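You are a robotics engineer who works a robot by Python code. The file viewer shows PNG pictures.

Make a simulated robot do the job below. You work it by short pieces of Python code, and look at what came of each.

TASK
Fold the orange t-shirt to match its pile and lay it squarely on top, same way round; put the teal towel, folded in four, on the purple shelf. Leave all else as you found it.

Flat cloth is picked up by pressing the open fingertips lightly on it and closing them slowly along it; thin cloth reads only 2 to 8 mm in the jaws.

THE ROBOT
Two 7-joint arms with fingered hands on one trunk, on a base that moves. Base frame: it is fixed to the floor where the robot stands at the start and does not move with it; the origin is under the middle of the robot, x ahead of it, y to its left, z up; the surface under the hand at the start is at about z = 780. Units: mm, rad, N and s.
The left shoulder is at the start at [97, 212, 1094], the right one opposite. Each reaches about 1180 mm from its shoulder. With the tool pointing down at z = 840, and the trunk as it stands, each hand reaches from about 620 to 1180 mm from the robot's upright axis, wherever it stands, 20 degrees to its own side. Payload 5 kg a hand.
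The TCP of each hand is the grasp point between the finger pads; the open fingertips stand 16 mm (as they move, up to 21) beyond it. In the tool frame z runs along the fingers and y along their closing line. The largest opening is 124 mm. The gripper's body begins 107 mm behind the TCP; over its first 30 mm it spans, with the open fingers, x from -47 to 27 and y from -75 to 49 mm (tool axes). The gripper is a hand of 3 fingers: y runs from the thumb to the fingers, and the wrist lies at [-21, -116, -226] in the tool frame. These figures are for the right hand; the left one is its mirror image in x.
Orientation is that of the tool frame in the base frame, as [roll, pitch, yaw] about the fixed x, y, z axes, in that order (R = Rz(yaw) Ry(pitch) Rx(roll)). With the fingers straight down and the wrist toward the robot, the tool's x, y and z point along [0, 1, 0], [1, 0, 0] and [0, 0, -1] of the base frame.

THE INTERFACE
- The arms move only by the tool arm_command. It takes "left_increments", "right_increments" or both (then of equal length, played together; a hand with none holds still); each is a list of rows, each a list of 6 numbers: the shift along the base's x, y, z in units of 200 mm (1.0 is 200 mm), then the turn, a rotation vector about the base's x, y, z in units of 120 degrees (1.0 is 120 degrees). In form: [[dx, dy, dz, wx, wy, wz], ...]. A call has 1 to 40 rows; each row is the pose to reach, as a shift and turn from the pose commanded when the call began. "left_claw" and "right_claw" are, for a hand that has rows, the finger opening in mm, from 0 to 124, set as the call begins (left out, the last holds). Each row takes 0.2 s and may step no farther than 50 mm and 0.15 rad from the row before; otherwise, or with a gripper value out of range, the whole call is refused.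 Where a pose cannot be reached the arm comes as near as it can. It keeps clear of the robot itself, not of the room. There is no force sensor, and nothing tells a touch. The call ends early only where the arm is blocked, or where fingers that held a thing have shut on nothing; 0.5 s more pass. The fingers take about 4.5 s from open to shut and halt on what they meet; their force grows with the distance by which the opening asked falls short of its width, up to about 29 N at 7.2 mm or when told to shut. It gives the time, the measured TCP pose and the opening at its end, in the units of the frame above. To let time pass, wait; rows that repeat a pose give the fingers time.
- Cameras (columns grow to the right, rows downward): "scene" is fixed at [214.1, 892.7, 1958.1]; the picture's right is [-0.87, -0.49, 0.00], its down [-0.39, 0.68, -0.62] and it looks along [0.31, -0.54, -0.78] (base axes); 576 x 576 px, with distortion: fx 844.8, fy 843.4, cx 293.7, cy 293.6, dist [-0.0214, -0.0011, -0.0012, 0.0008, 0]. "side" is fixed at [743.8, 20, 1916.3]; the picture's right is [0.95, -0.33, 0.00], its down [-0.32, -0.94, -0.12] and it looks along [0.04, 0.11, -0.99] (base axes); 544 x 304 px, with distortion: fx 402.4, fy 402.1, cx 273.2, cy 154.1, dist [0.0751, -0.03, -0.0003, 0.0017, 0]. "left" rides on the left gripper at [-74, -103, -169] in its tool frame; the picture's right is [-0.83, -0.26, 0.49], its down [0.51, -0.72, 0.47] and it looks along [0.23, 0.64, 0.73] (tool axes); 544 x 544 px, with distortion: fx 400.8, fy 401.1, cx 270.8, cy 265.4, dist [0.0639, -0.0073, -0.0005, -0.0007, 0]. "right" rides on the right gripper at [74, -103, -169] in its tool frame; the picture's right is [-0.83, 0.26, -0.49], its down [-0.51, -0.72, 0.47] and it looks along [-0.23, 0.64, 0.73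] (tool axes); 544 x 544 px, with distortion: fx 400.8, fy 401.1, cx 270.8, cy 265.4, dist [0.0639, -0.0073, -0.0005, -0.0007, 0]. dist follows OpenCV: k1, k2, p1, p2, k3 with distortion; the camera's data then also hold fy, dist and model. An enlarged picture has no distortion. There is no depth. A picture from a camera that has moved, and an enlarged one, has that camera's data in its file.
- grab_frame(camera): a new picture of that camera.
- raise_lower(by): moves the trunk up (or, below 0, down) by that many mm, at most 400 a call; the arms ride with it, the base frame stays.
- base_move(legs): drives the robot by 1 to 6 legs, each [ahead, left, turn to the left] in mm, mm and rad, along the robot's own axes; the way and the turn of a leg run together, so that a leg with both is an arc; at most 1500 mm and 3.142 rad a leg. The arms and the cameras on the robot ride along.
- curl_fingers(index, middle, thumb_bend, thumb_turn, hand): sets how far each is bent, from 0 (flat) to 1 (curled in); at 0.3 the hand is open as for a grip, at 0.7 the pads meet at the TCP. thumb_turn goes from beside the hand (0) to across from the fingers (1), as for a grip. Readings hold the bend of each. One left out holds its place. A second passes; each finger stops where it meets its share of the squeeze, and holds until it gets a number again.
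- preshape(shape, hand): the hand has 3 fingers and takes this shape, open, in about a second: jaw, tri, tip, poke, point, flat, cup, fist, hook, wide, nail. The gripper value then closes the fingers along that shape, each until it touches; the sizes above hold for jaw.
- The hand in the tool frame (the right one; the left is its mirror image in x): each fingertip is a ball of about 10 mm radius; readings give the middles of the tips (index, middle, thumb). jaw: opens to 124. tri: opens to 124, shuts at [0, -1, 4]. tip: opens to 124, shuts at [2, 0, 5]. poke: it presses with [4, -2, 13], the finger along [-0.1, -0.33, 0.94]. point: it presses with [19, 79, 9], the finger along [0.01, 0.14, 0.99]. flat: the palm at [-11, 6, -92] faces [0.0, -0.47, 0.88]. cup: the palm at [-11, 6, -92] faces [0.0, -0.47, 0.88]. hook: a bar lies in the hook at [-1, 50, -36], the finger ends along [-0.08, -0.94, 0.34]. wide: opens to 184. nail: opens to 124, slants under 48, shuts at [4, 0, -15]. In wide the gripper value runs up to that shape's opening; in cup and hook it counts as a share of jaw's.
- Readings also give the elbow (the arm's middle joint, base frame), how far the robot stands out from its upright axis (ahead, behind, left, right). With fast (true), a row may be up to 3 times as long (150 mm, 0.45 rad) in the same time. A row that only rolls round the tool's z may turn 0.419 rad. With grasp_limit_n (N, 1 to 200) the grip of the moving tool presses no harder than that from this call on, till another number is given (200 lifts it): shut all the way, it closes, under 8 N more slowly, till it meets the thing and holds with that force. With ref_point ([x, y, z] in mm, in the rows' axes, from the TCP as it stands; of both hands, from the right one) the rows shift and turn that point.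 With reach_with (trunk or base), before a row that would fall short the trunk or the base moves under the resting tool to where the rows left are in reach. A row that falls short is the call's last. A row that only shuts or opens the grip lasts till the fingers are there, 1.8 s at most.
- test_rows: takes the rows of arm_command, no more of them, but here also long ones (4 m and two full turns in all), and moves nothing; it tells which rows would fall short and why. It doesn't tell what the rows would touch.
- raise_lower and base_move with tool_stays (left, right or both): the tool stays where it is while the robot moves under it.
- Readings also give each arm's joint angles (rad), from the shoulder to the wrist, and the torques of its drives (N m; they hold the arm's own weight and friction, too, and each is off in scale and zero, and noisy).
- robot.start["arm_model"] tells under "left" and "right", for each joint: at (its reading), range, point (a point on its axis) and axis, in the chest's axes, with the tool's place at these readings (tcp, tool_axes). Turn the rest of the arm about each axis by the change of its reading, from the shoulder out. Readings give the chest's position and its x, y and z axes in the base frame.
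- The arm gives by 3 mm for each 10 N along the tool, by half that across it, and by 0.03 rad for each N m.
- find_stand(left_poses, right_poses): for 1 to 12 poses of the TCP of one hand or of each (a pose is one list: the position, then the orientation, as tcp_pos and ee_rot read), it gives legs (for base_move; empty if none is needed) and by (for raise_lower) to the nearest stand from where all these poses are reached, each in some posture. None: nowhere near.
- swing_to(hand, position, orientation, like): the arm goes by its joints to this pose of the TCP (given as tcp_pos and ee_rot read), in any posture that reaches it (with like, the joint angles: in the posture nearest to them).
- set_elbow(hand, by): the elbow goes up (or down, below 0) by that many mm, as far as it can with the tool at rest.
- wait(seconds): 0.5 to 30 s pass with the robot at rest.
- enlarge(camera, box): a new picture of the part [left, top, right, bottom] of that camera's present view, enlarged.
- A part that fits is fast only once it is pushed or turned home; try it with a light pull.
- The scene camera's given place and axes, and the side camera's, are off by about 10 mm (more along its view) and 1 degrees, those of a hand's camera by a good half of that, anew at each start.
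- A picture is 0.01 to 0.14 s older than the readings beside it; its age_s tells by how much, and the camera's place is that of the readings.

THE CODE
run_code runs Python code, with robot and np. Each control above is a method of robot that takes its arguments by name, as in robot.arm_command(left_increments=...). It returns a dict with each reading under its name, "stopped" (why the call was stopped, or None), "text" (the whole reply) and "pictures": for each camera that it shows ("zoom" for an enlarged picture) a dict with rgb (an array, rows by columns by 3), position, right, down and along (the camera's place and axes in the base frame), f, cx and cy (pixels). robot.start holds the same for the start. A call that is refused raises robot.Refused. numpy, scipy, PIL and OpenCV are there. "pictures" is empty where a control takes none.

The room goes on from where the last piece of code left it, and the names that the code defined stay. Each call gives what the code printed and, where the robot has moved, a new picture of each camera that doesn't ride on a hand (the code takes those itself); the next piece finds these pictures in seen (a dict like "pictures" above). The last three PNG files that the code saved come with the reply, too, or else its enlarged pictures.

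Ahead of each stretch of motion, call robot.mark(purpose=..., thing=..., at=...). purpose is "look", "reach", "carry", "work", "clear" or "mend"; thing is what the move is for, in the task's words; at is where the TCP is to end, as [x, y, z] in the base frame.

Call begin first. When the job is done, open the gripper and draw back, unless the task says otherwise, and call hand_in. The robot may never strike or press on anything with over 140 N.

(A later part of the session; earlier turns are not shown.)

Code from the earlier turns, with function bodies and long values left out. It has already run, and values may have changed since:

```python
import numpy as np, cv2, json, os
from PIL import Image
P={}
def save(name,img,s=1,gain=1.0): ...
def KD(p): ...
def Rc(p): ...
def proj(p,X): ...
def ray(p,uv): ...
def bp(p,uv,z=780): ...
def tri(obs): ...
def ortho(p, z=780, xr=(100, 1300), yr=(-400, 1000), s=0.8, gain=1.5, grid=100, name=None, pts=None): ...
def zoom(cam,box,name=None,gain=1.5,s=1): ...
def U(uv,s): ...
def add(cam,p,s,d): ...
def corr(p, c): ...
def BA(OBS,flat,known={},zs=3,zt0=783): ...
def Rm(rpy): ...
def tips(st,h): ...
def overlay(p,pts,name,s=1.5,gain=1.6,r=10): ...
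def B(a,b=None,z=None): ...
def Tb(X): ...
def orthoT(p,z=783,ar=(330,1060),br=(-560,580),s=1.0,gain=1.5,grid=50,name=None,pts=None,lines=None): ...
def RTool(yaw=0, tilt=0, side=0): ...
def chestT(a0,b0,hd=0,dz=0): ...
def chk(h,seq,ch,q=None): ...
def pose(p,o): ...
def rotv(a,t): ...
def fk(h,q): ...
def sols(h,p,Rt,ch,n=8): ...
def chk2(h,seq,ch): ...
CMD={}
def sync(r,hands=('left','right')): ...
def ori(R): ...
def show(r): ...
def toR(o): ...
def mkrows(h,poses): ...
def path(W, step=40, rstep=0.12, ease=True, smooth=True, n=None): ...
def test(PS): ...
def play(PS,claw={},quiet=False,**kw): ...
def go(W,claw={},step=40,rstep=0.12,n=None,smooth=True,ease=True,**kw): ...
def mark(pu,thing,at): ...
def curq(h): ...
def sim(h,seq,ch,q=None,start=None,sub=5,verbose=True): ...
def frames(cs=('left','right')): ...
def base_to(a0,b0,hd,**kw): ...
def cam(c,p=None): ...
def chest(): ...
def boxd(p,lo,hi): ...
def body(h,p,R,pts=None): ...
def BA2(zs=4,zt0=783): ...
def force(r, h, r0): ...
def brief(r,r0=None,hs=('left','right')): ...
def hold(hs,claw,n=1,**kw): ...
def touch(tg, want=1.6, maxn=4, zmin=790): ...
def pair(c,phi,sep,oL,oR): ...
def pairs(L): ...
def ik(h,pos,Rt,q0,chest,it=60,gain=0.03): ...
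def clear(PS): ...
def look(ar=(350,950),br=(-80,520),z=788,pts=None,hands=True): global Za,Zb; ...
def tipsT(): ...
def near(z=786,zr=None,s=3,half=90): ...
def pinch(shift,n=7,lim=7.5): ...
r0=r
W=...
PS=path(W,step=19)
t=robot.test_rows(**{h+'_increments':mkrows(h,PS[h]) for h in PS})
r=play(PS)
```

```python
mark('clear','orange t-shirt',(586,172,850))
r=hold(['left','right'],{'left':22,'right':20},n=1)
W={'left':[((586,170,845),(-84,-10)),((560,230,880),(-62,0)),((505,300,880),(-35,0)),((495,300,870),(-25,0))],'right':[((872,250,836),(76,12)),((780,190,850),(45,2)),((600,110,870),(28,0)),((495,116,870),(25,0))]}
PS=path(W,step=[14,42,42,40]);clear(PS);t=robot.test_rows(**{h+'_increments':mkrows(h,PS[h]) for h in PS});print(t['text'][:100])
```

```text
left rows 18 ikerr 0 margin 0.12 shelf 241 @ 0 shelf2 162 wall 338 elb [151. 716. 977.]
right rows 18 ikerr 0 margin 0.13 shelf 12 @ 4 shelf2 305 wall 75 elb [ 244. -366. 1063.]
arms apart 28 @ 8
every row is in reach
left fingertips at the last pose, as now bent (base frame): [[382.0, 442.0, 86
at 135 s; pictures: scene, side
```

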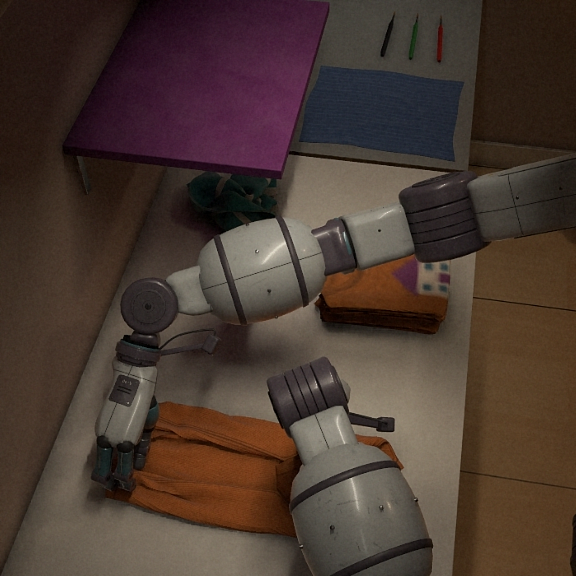

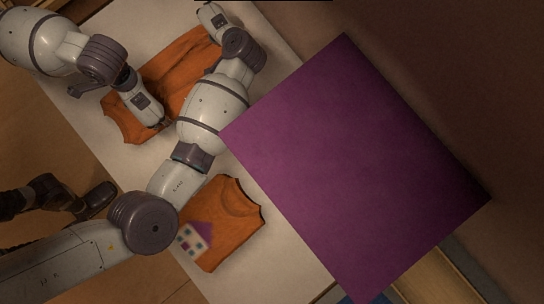

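```python
W={'left':[((586,170,845),(-84,-10)),((555,255,880),(-60,0)),((505,305,880),(-35,0)),((495,300,870),(-25,0))],'right':[((870,251,832),(74,11)),((785,205,845),(40,2)),((600,115,870),(26,0)),((495,116,870),(25,0))]}
PS=path(W,step=[14,42,42,40]);clear(PS)
mark('reach','orange t-shirt',(495,130,802))
r=play(PS)
look(pts=tipsT());Zb=zoom('scene',[90,330,420,576],'b.png',1.7,1.7)
```

```text
left rows 18 ikerr 0 margin 0.12 shelf 241 @ 0 shelf2 160 wall 338 elb [151. 715. 976.]
right rows 18 ikerr 0 margin 0.13 shelf 17 @ 4 shelf2 303 wall 76 elb [ 246. -367. 1064.]
arms apart 32 @ 8
l tcp [494.9 300.1 870. ] ori [-24.9  -0.    0. ] w 21.8 elb [142. 706. 967.] q [ 0.36  0.71 -0.61  2.4   0.35 -1.37  0.51] tq [18.6 11.7 11.6 13.2 -1.   1.   0.7]
r tcp [495.  115.4 869.5] ori [25.2  0.   0.1] w 20.1 elb [ 247. -368. 1066.] q [ 0.78  0.9  -1.12  2.38  0.35 -1.26  0.89] tq [30.7  9.3 11.8  5.9 -0.7  1.4  0.3]
at 139 s; pictures: scene, side, c.png, a.png, b.png
```

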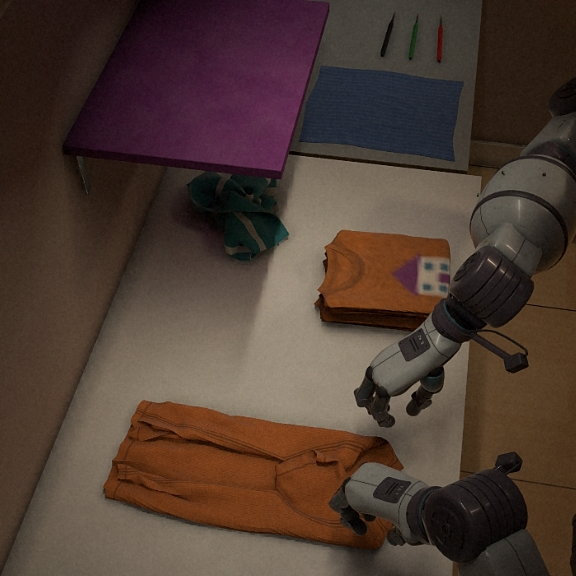

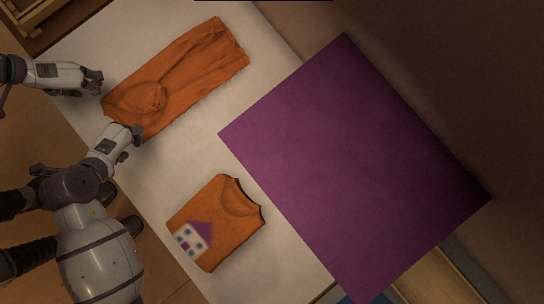

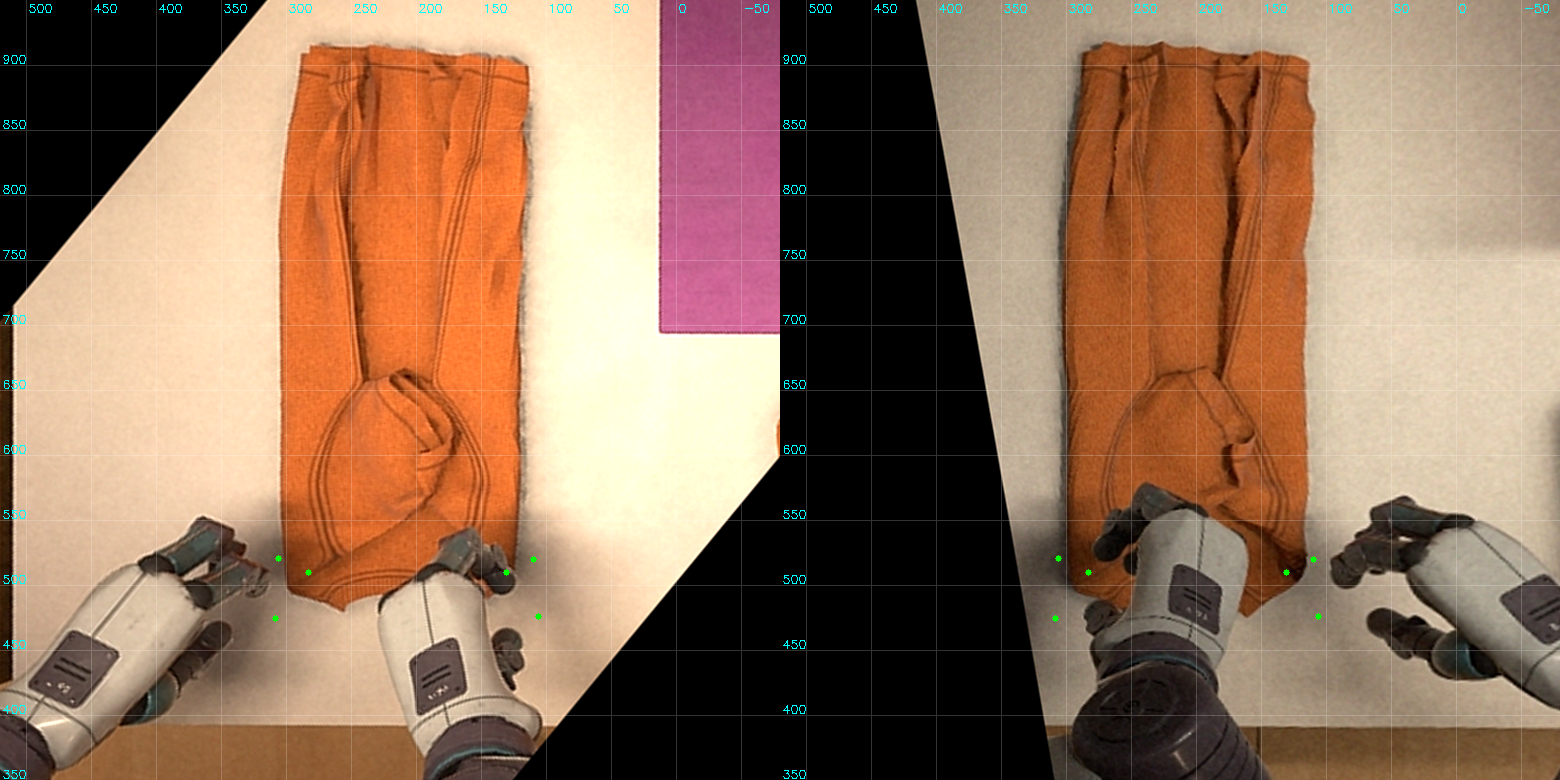

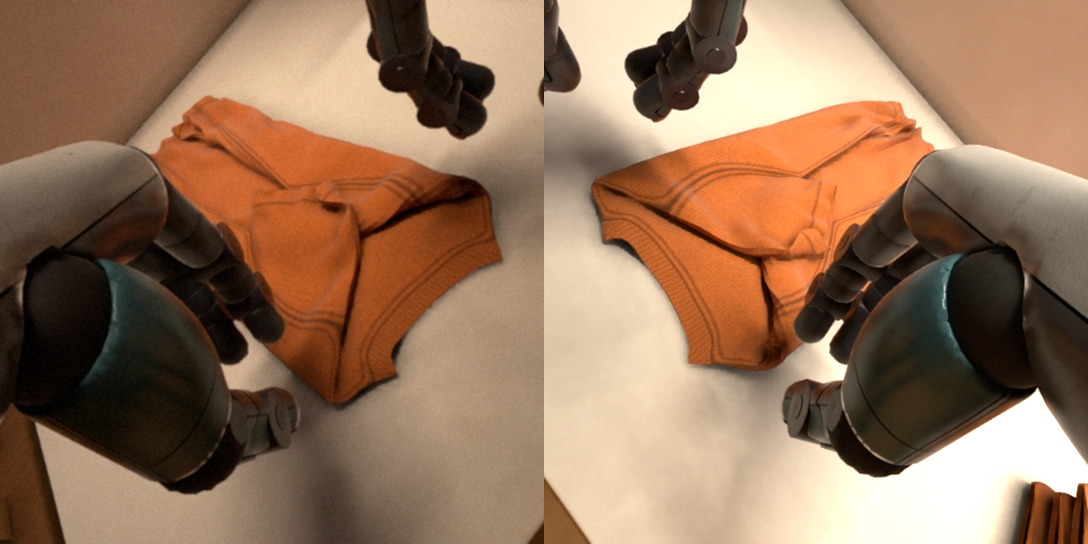

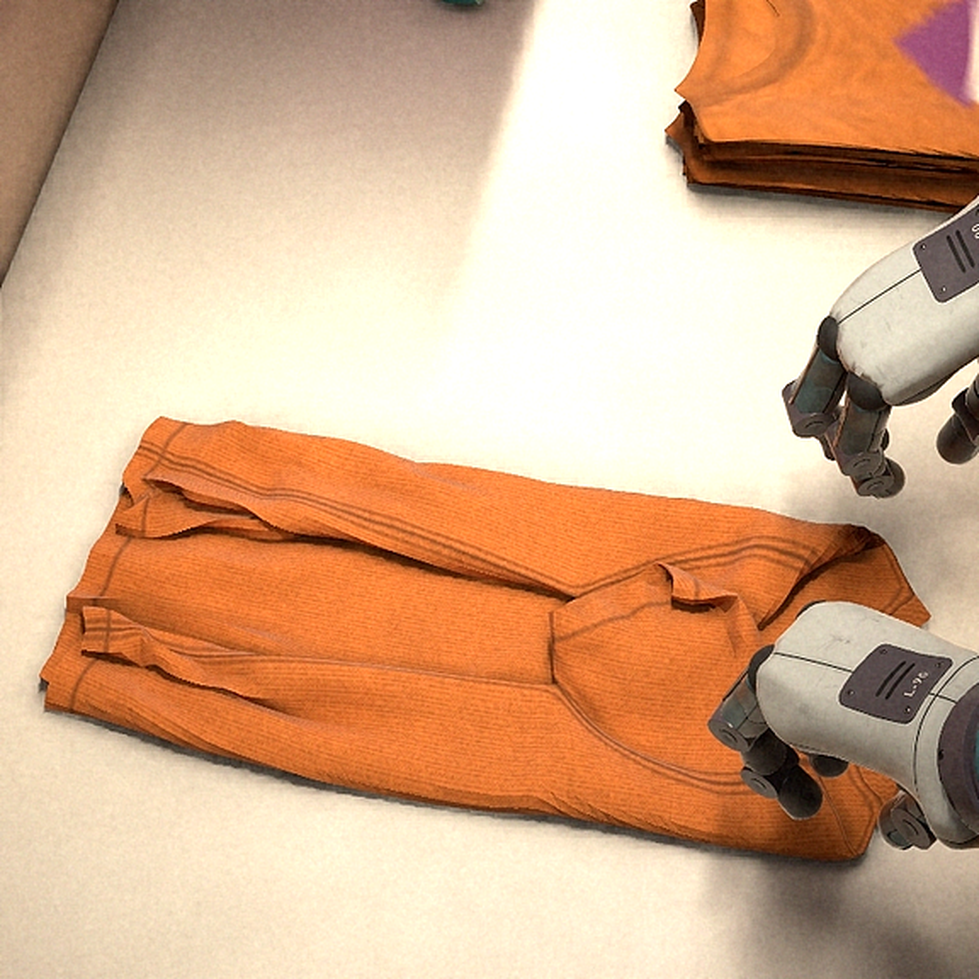

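```python
W={'left':[((700,290,870),(-25,0)),((850,278,845),(-26,0)),((896,268,812),(-26,0))],'right':[((700,130,865),(25,0)),((850,136,842),(26,0)),((891,137,819),(26,0))]}
PS=path(W,step=[45,42,28]);clear(PS);t=robot.test_rows(**{h+'_increments':mkrows(h,PS[h]) for h in PS});print(t['text'][:100])
```

```text
left rows 13 ikerr 0 margin 0.15 shelf 316 @ 8 shelf2 68 wall 60 elb [ 405.  534. 1009.]
right rows 13 ikerr 0 margin 0.16 shelf 2 @ 9 shelf2 376 wall 65 elb [ 439. -192. 1081.]
arms apart 33 @ 12
every row is in reach
left fingertips at the last pose, as now bent (base frame): [[769.0, 549.0, 80
at 139 s; pictures: scene, side
```

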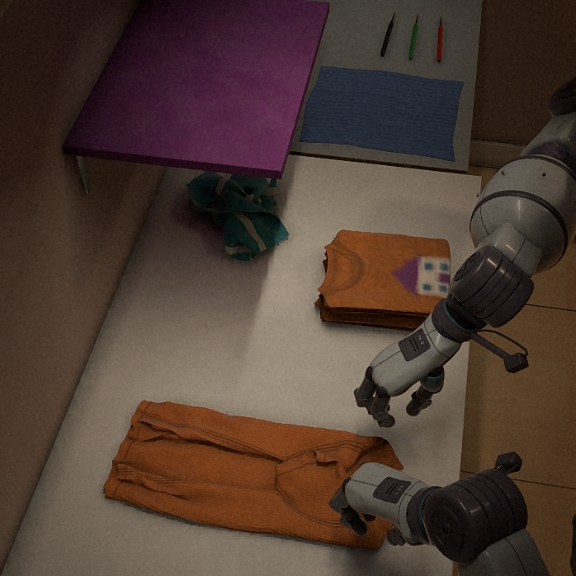

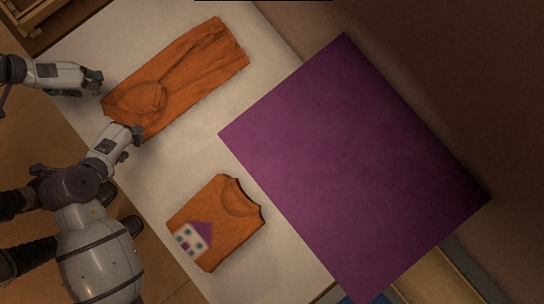

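```python
for yr,yl in[(8,-36),(0,-40)]:
    W={'left':[((700,290,860),(-30,0)),((850,278,835),(yl,0)),((896,268,812),(yl,0))],'right':[((700,140,850),(14,0)),((850,140,832),(yr,0)),((891,137,819),(yr,0))]}
    PS=path(W,step=[45,42,28]);clear(PS)
    F={'left':[(np.array([885-k*25,268,795+k*25.]),RTool(yl,k*3)) for k in range(8)],'right':[(np.array([880-k*25,137,803+k*25.]),RTool(yr,k*3)) for k in range(8)]}
    clear({h:PS[h]+F[h] for h in PS})
# check the arm model against the picture
ch=chest();q=curq('right');x,R,pts,ax=fk('right',q);pts=pts@ch[1].T+ch[0]
p=cam('scene');im=np.clip(p['rgb']*1.7,0,255).astype(np.uint8);im=cv2.resize(im,None,fx=1.7,fy=1.7)
for c,r_ in body('right',*CMD['right'],pts):
    X_=B(c);uv=proj(p,X_)[0]*1.7;d=(X_-p['position'])@p['along'];cv2.circle(im,(int(uv[0]),int(uv[1])),int(r_*p['f']*1.7/d),(0,255,0),1)
Image.fromarray(im).save('a.png')
```

```text
left rows 13 ikerr 0 margin 0.15 shelf 337 @ 8 shelf2 53 wall 58 elb [ 414.  542. 1021.]
right rows 13 ikerr 0 margin 0.16 shelf 32 @ 12 shelf2 339 wall 68 elb [ 432. -175. 1061.]
arms apart 18 @ 12
left rows 21 ikerr 0 margin 0.15 shelf 316 @ 20 shelf2 53 wall 58 elb [260. 669. 978.]
right rows 21 ikerr 0 margin 0.16 shelf 32 @ 12 shelf2 339 wall 68 elb [ 330. -298. 1048.]
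arms apart 18 @ 12
left rows 13 ikerr 0 margin 0.15 shelf 342 @ 7 shelf2 46 wall 58 elb [ 418.  543. 1026.]
right rows 13 ikerr 0 margin 0.16 shelf 42 @ 12 shelf2 325 wall 69 elb [ 432. -164. 1054.]
arms apart 13 @ 12
left rows 21 ikerr 0 margin 0.15 shelf 318 @ 20 shelf2 46 wall 58 elb [264. 676. 984.]
right rows 21 ikerr 0 margin 0.16 shelf 42 @ 12 shelf2 321 wall 69 elb [ 343. -278. 1041.]
arms apart 13 @ 12
at 139 s; pictures: a.png
```

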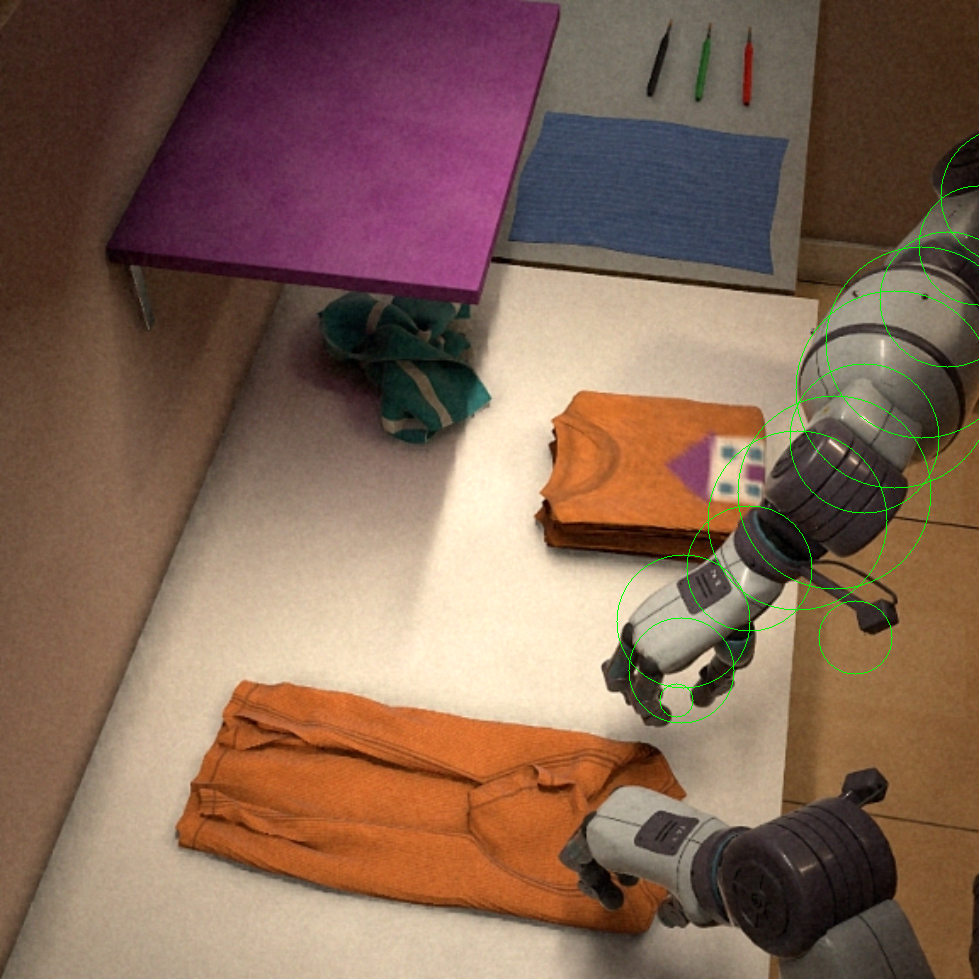

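```python
W={'left':[((700,290,860),(-28,0)),((850,278,835),(-30,0)),((896,269,812),(-30,0))],'right':[((700,140,850),(15,0)),((850,140,832),(11,0)),((891,136,819),(11,0))]}
PS=path(W,step=[45,42,28]);clear(PS)
mark('reach','orange t-shirt',(891,136,802))
r=play(PS,{'left':33,'right':33});r0=r
near(784,792);print(tipsT().round(0))
Image.fromarray(np.hstack([np.clip(P[h]['rgb']*1.6,0,255).astype(np.uint8) for h in('left','right')])).save('a.png')
```

```text
left rows 13 ikerr 0 margin 0.15 shelf 327 @ 8 shelf2 63 wall 59 elb [ 408.  539. 1014.]
right rows 13 ikerr 0 margin 0.16 shelf 29 @ 12 shelf2 345 wall 67 elb [ 433. -179. 1064.]
arms apart 12 @ 12
l tcp [895.8 269.3 812.2] ori [-29.9  -0.1   0. ] w 31.6 elb [ 407.  536. 1013.] q [ 1.    0.32 -0.68  1.24  0.66 -1.05 -0.03] tq [47.6  1.8 13.9 13.7 -0.1  1.2  0.8]
r tcp [891.3 136.1 818.2] ori [11.1 -0.2  0.1] w 32.0 elb [ 433. -179. 1065.] q [ 1.14  0.41 -1.05  1.32  0.56 -1.03  0.63] tq [61.3  0.2 15.5  6.2 -0.7  1.8  0.4]
[[913. 249. 807.]
 [926. 270. 808.]
 [873. 283. 809.]
 [915. 149. 814.]
 [920. 126. 814.]
 [864. 131. 816.]]
at 142 s; pictures: scene, side, b.png, a.png
```

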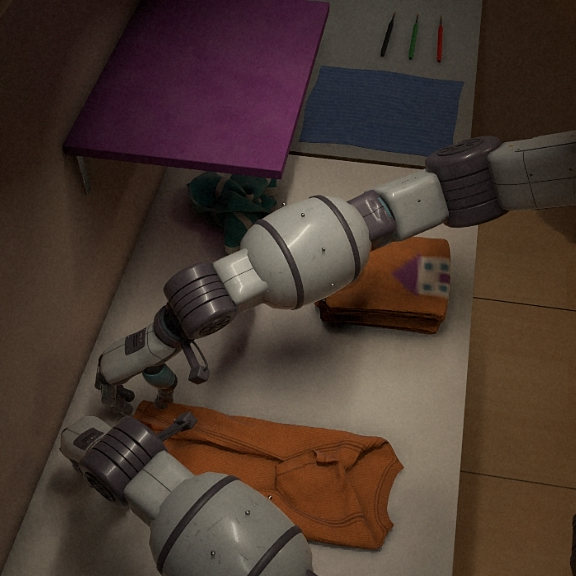

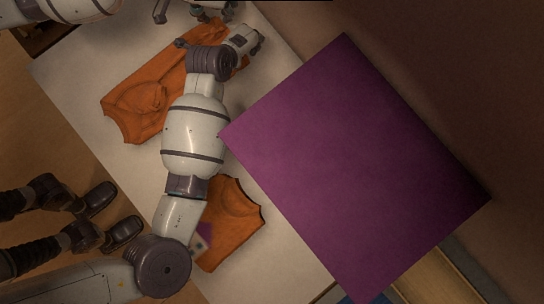

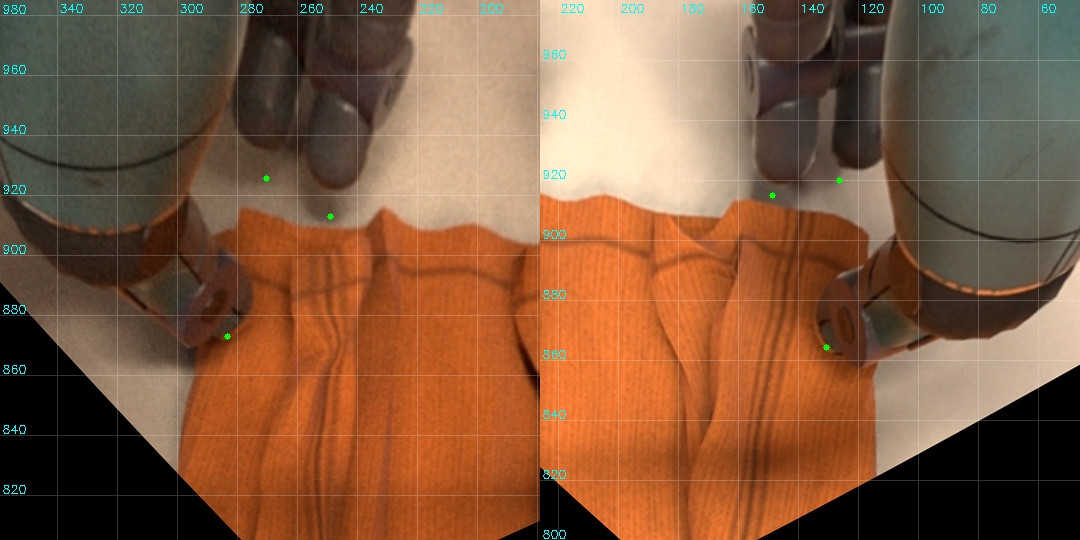

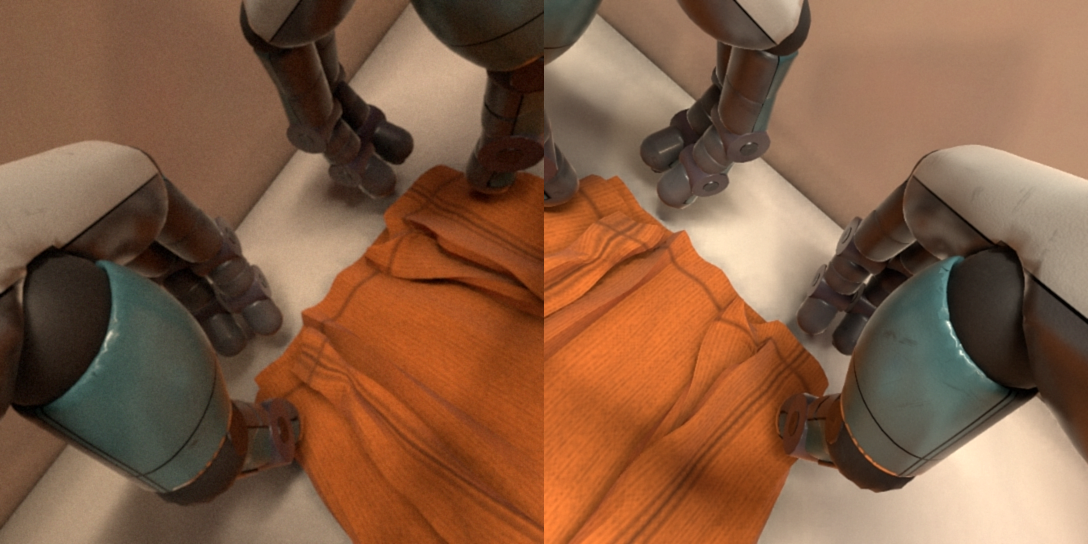

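```python
r=touch({'left':((898,268,792),(-30,)),'right':((894,137,800),(11,))},want=2.0,zmin=786);brief(r,r0)
mark('work','orange t-shirt',(882,135,800))
r=pinch({'left':(-10,5,0),'right':(-12,-2,0)},n=8);brief(r,r0);print(r['time_s'])
frames();Image.fromarray(np.hstack([np.clip(P[h]['rgb']*1.6,0,255).astype(np.uint8) for h in('left','right')])).save('a.png')
```

```text
{'left': (np.float64(792.0), np.float64(794.0)), 'right': (np.float64(800.0), np.float64(801.1))}
{'left': (np.float64(792.0), np.float64(794.0)), 'right': (np.float64(799.1), np.float64(801.4))}
l cmd [898. 268. 792.] tcp [897.4 267.7 794. ] w 32.0 tips [[-9.0, 25.1, 5.5], [15.8, 25.5, 4.0], [0.6, -26.7, 3.4]] bend [0.59, 0.6, 0.6, 1.0] F [1.5 1.  3.7]
r cmd [894.  137.  799.1] tcp [894.1 137.  801.4] w 31.6 tips [[7.9, 25.6, 4.6], [-15.1, 26.4, 4.2], [0.0, -26.9, 3.7]] bend [0.6, 0.59, 0.6, 1.0] F [ 6.1 -0.4  3.8]
l cmd [888. 273. 792.] tcp [888.8 272.8 795.4] w 0.0 tips [[-9.2, 6.2, 6.3], [15.8, 4.6, 5.7], [-0.3, -12.5, 4.7]] bend [0.67, 0.71, 0.7, 1.0] F [ 1.9 -0.5  5.2]
r cmd [882.  135.  799.1] tcp [882.7 135.1 801.6] w 0.0 tips [[9.0, 5.3, 5.9], [-15.2, 4.0, 4.3], [-1.3, -11.2, 3.7]] bend [0.7, 0.71, 0.7, 1.0] F [4.8 1.1 6.3]
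146.1
at 146 s; pictures: scene, side, a.png
```

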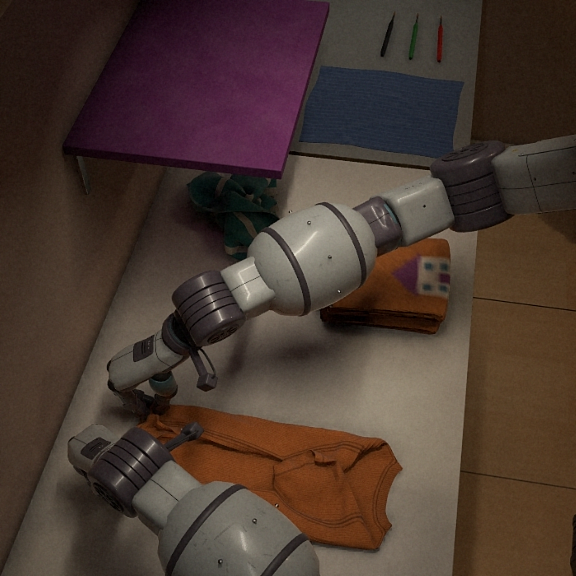

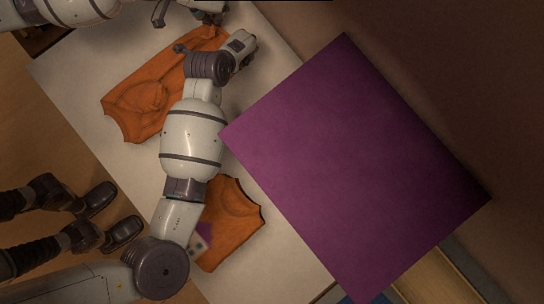

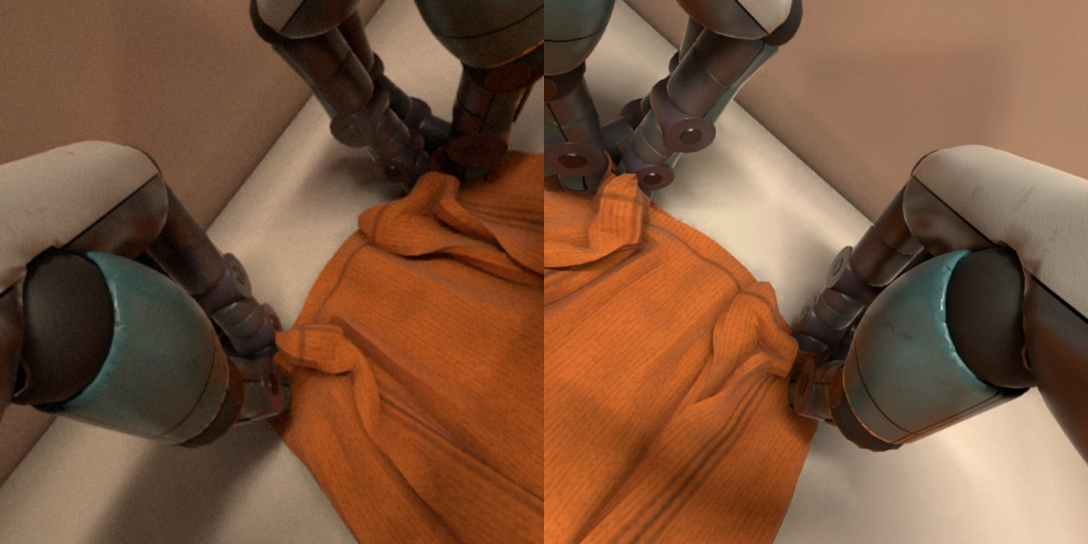

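```python
W={'left':[((880,274,812),(-30,1)),((830,277,865),(-29,6))],'right':[((875,135,819),(11,1)),((827,136,872),(13,6))]}
PS=path(W,step=[12,20]);clear(PS)
mark('work','orange t-shirt',(827,136,872))
r=play(PS);brief(r)
frames();Image.fromarray(np.hstack([np.clip(P[h]['rgb']*1.6,0,255).astype(np.uint8) for h in('left','right')])).save('a.png')
Zb=zoom('scene',[90,330,420,576],'b.png',1.7,1.7)
```

```text
left rows 8 ikerr 0 margin 0.72 shelf 326 @ 7 shelf2 65 wall 68 elb [350. 591. 988.]
right rows 8 ikerr 0 margin 0.82 shelf 29 @ 4 shelf2 351 wall 77 elb [ 392. -237. 1058.]
arms apart 17 @ 0
l tcp [830.5 277.6 865.5] ori [-29.2   6.    0.1] w 0.0 elb [350. 590. 987.] q [ 0.86  0.43 -0.62  1.6   0.61 -1.09  0.1 ] tq [42.2  4.3 15.5 12.9 -0.4  1.2  0.8]
r tcp [826.6 136.  871.9] ori [13.   5.9 -0.1] w 0.0 elb [ 393. -237. 1057.] q [ 1.07  0.55 -1.02  1.65  0.45 -1.1   0.74] tq [55.   2.4 16.2  5.8 -0.6  1.7  0.4]
l cmd [830. 277. 865.] tcp [830.5 277.6 865.5] w 0.0 tips [[-7.9, 5.1, 4.0], [14.8, 3.0, 4.9], [1.3, -13.0, 4.6]] bend [0.68, 0.71, 0.7, 1.0] F 
r cmd [827. 136. 872.] tcp [826.6 136.  871.9] w 0.0 tips [[9.8, 6.5, 5.1], [-15.2, 4.0, 4.3], [-1.3, -11.2, 3.7]] bend [0.7, 0.71, 0.7, 1.0] F
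at 148 s; pictures: scene, side, a.png, b.png
```

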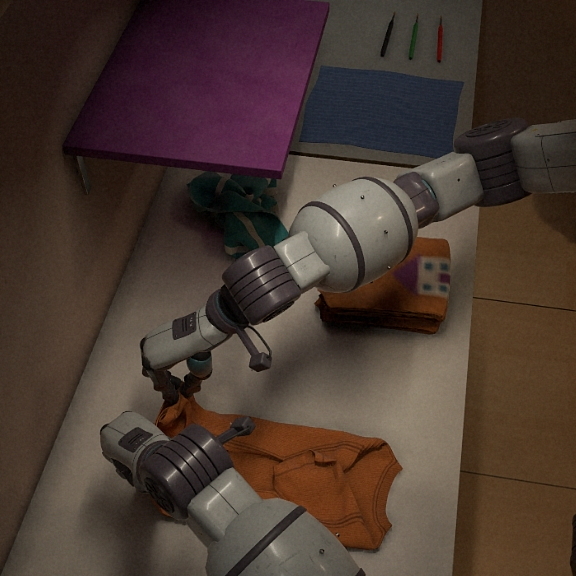

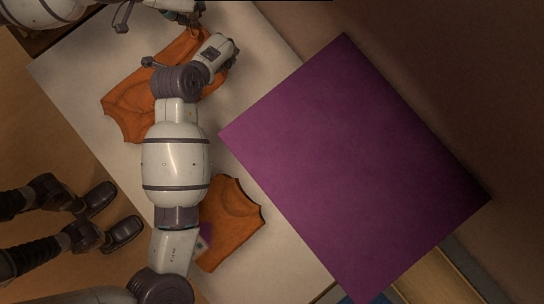

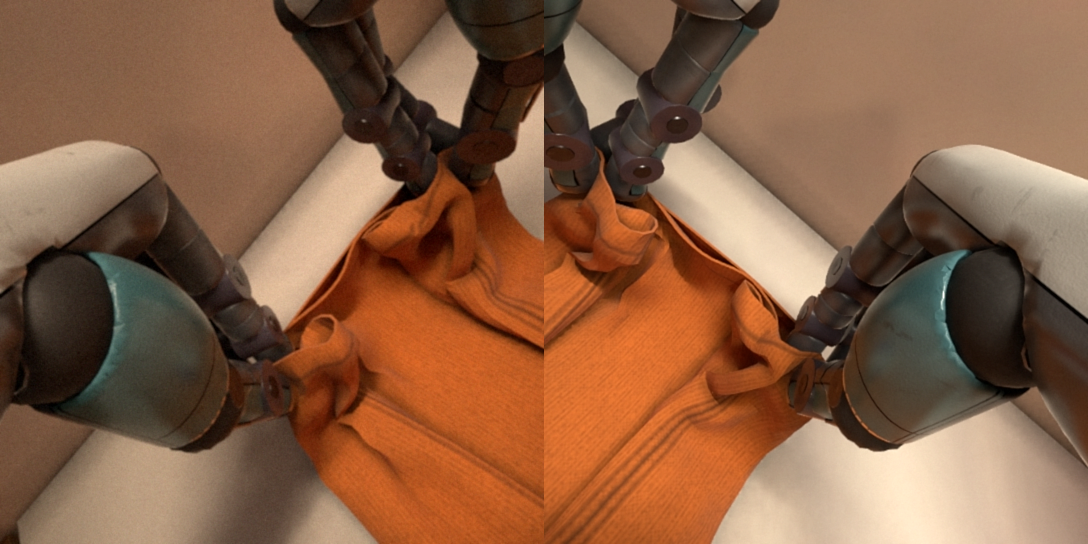

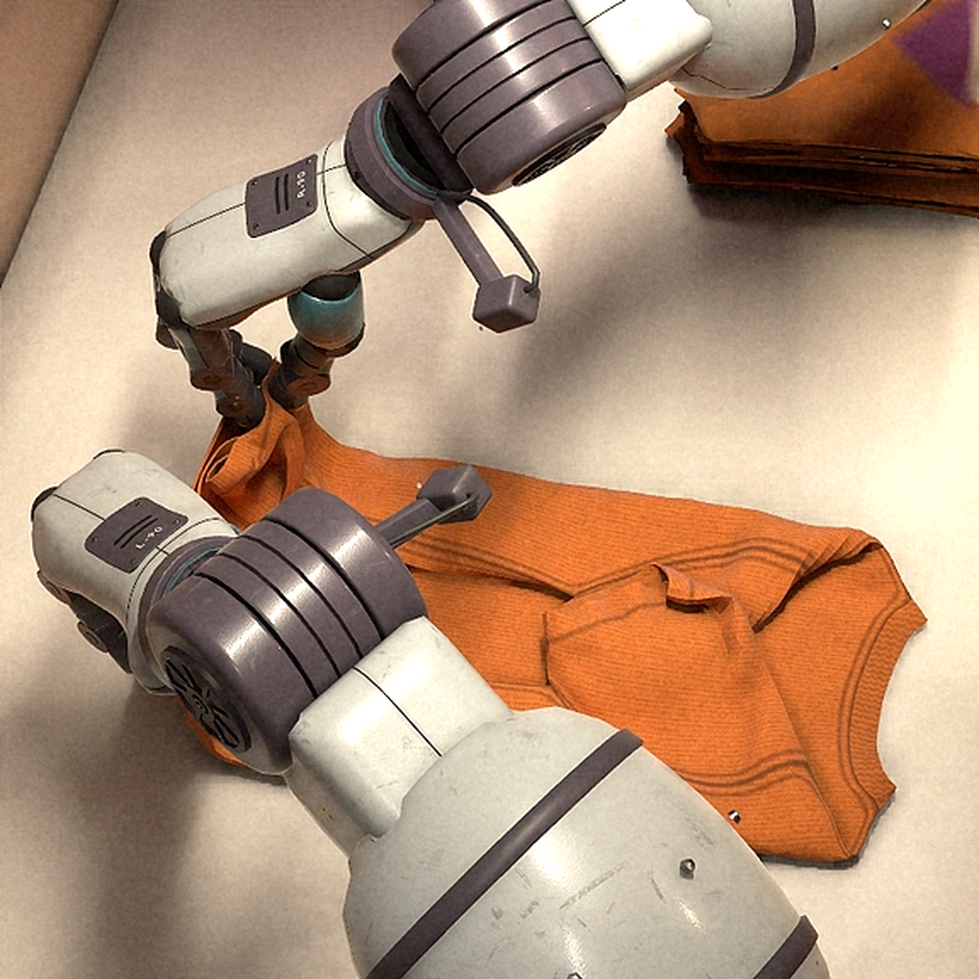

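```python
W={'left':[((760,279,922),(-26,12)),((685,281,942),(-23,18)),((590,283,885),(-20,25)),((527,284,818),(-18,30))],'right':[((758,137,929),(15,12)),((684,138,949),(17,18)),((590,139,892),(18,25)),((528,140,826),(18,30))]}
PS=path(W,step=[24,24,24,18]);clear(PS);t=robot.test_rows(**{h+'_increments':mkrows(h,PS[h]) for h in PS});print(t['text'][:100])
if 'every row is in reach' in t['text']:
    mark('work','orange t-shirt',(528,140,826))
    r=play(PS);brief(r)
    look(pts=tipsT(),z=795,ar=(400,800),br=(0,420));Zb=zoom('scene',[220,380,420,576],'b.png',1.7,1.7)
```

```text
left rows 20 ikerr 0 margin 0.22 shelf 323 @ 2 shelf2 68 wall 142 elb [-30. 626. 925.]
right rows 20 ikerr 0 margin 0.22 shelf 38 @ 0 shelf2 351 wall 149 elb [ 140. -344.  999.]
arms apart 35 @ 0
every row is in reach
left fingertips at the last pose, as now bent (base frame): [[405.0, 441.0, 81
l tcp [527.2 284.6 818.1] ori [-17.9  29.6   0.1] w 0.0 elb [-27. 628. 925.] q [-0.06  0.5  -0.44  2.26 -0.24 -0.65  0.56] tq [ 7.9  7.6  6.7 17.4 -1.   1.4  0.8]
r tcp [528.2 140.1 826.3] ori [18.  29.8 -0.1] w 0.0 elb [ 139. -343.  996.] q [ 0.4   0.82 -1.03  2.26 -0.55 -0.91  1.23] tq [19.2  9.4  9.5 10.5 -1.3  1.   0. ]
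l cmd [527. 284. 818.] tcp [527.2 284.6 818.1] w 0.0 tips [[-7.9, 5.1, 4.0], [14.8, 3.0, 4.9], [1.3, -13.0, 4.6]] bend [0.68, 0.71, 0.7, 1.0] F 
r cmd [528. 140. 826.] tcp [528.2 140.1 826.3] w 0.0 tips [[9.8, 6.5, 5.1], [-15.2, 4.0, 4.3], [-0.8, -12.5, 3.6]] bend [0.7, 0.71, 0.7, 1.0] F
at 154 s; pictures: scene, side, c.png, a.png, b.png
```

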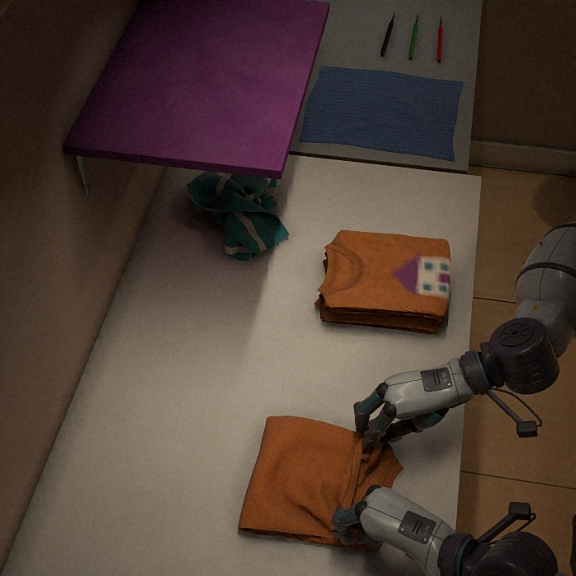

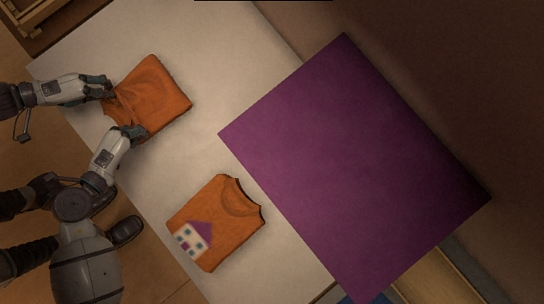

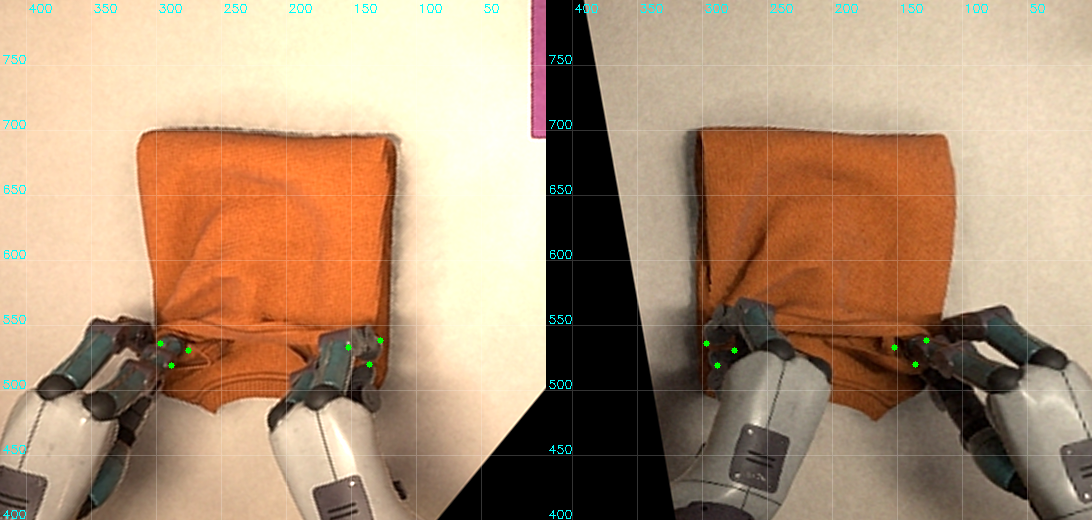

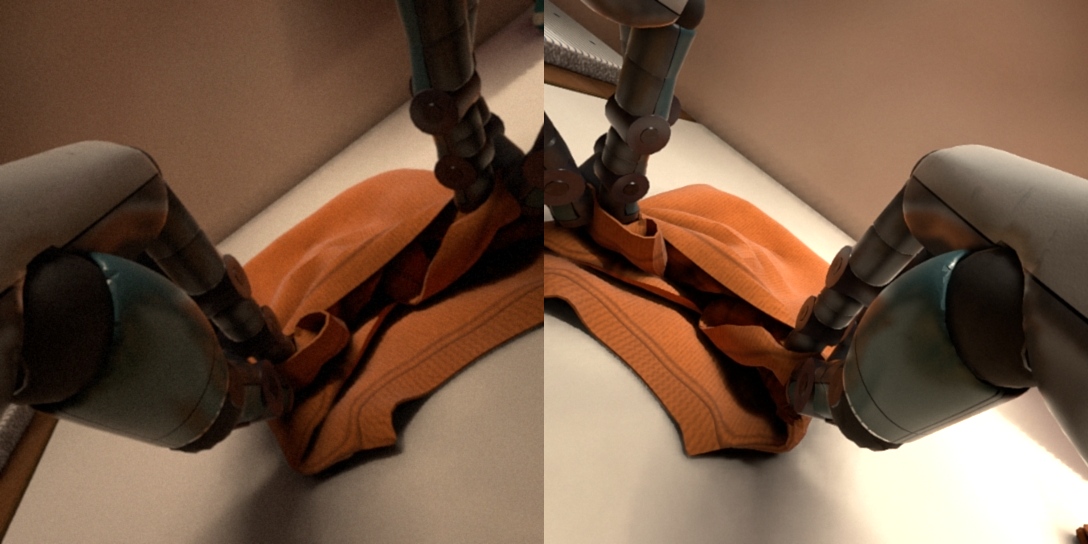

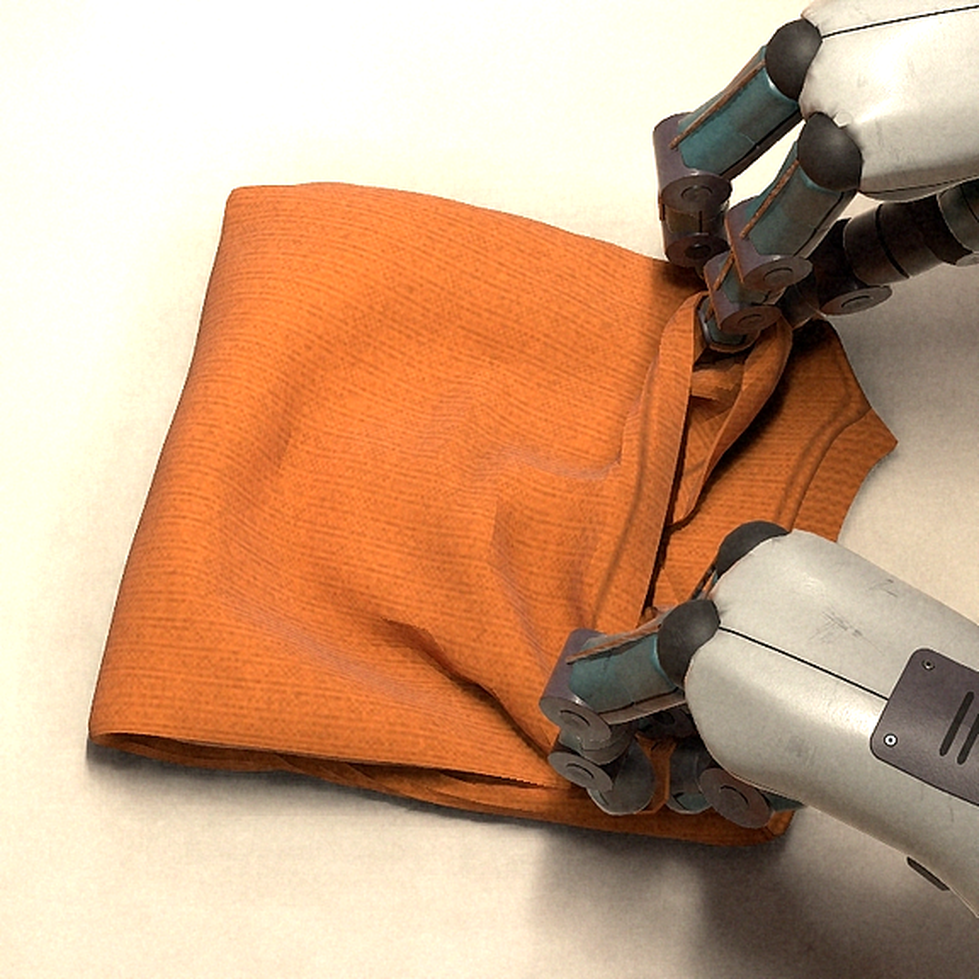

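```python
mark('clear','orange t-shirt',(520,138,870))
r=hold(['left','right'],{'left':20,'right':20},n=1)
W={'left':[((514,286,842),(-18,28)),((560,290,885),(-20,15)),((660,284,870),(-22,3)),((692,282,838),(-22,0))],'right':[((515,138,850),(18,28)),((560,134,893),(18,15)),((657,140,878),(18,3)),((688,142,846),(18,0))]}
PS=path(W,step=[14,35,35,25]);clear(PS)
mark('reach','orange t-shirt',(688,142,805))
r=play(PS);r0=r
frames(('left','right','scene','side'))
Zp=zoom('side',[130,140,310,290],None);Zq=zoom('scene',[300,205,470,360],None)
a=orthoT(cam('side',Zp),z=836,ar=(390,700),br=(-320,-30),s=2.2,grid=20);b=orthoT(cam('scene',Zq),z=836,ar=(390,700),br=(-320,-30),s=2.2,grid=20)
Image.fromarray(np.hstack([a,b])).save('c.png')
near(790,798);print(tipsT().round(0))
Zb=zoom('scene',[220,380,420,576],'a.png',1.7,1.7)
```

```text
left rows 11 ikerr 0 margin 0.14 shelf 336 @ 10 shelf2 154 wall 264 elb [260. 611. 942.]
right rows 11 ikerr 0 margin 0.14 shelf 121 @ 10 shelf2 370 wall 269 elb [ 335. -278. 1034.]
arms apart 16 @ 10
l tcp [692.4 282.8 838.1] ori [-21.9  -0.    0. ] w 19.4 elb [257. 606. 940.] q [ 0.62  0.47 -0.57  1.92  0.41 -1.31  0.32] tq [31.6  6.  13.3 14.2 -0.8  1.1  0.8]
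r tcp [688.6 141.9 846. ] ori [18.2  0.   0.1] w 19.0 elb [ 335. -278. 1035.] q [ 0.93  0.65 -1.03  1.93  0.46 -1.22  0.76] tq [43.3  5.9 13.6  5.6 -0.6  1.6  0.3]
[[708. 267. 832.]
 [716. 290. 833.]
 [672. 290. 834.]
 [704. 157. 841.]
 [711. 133. 840.]
 [668. 136. 842.]]
at 157 s; pictures: scene, side, c.png, b.png, a.png
```

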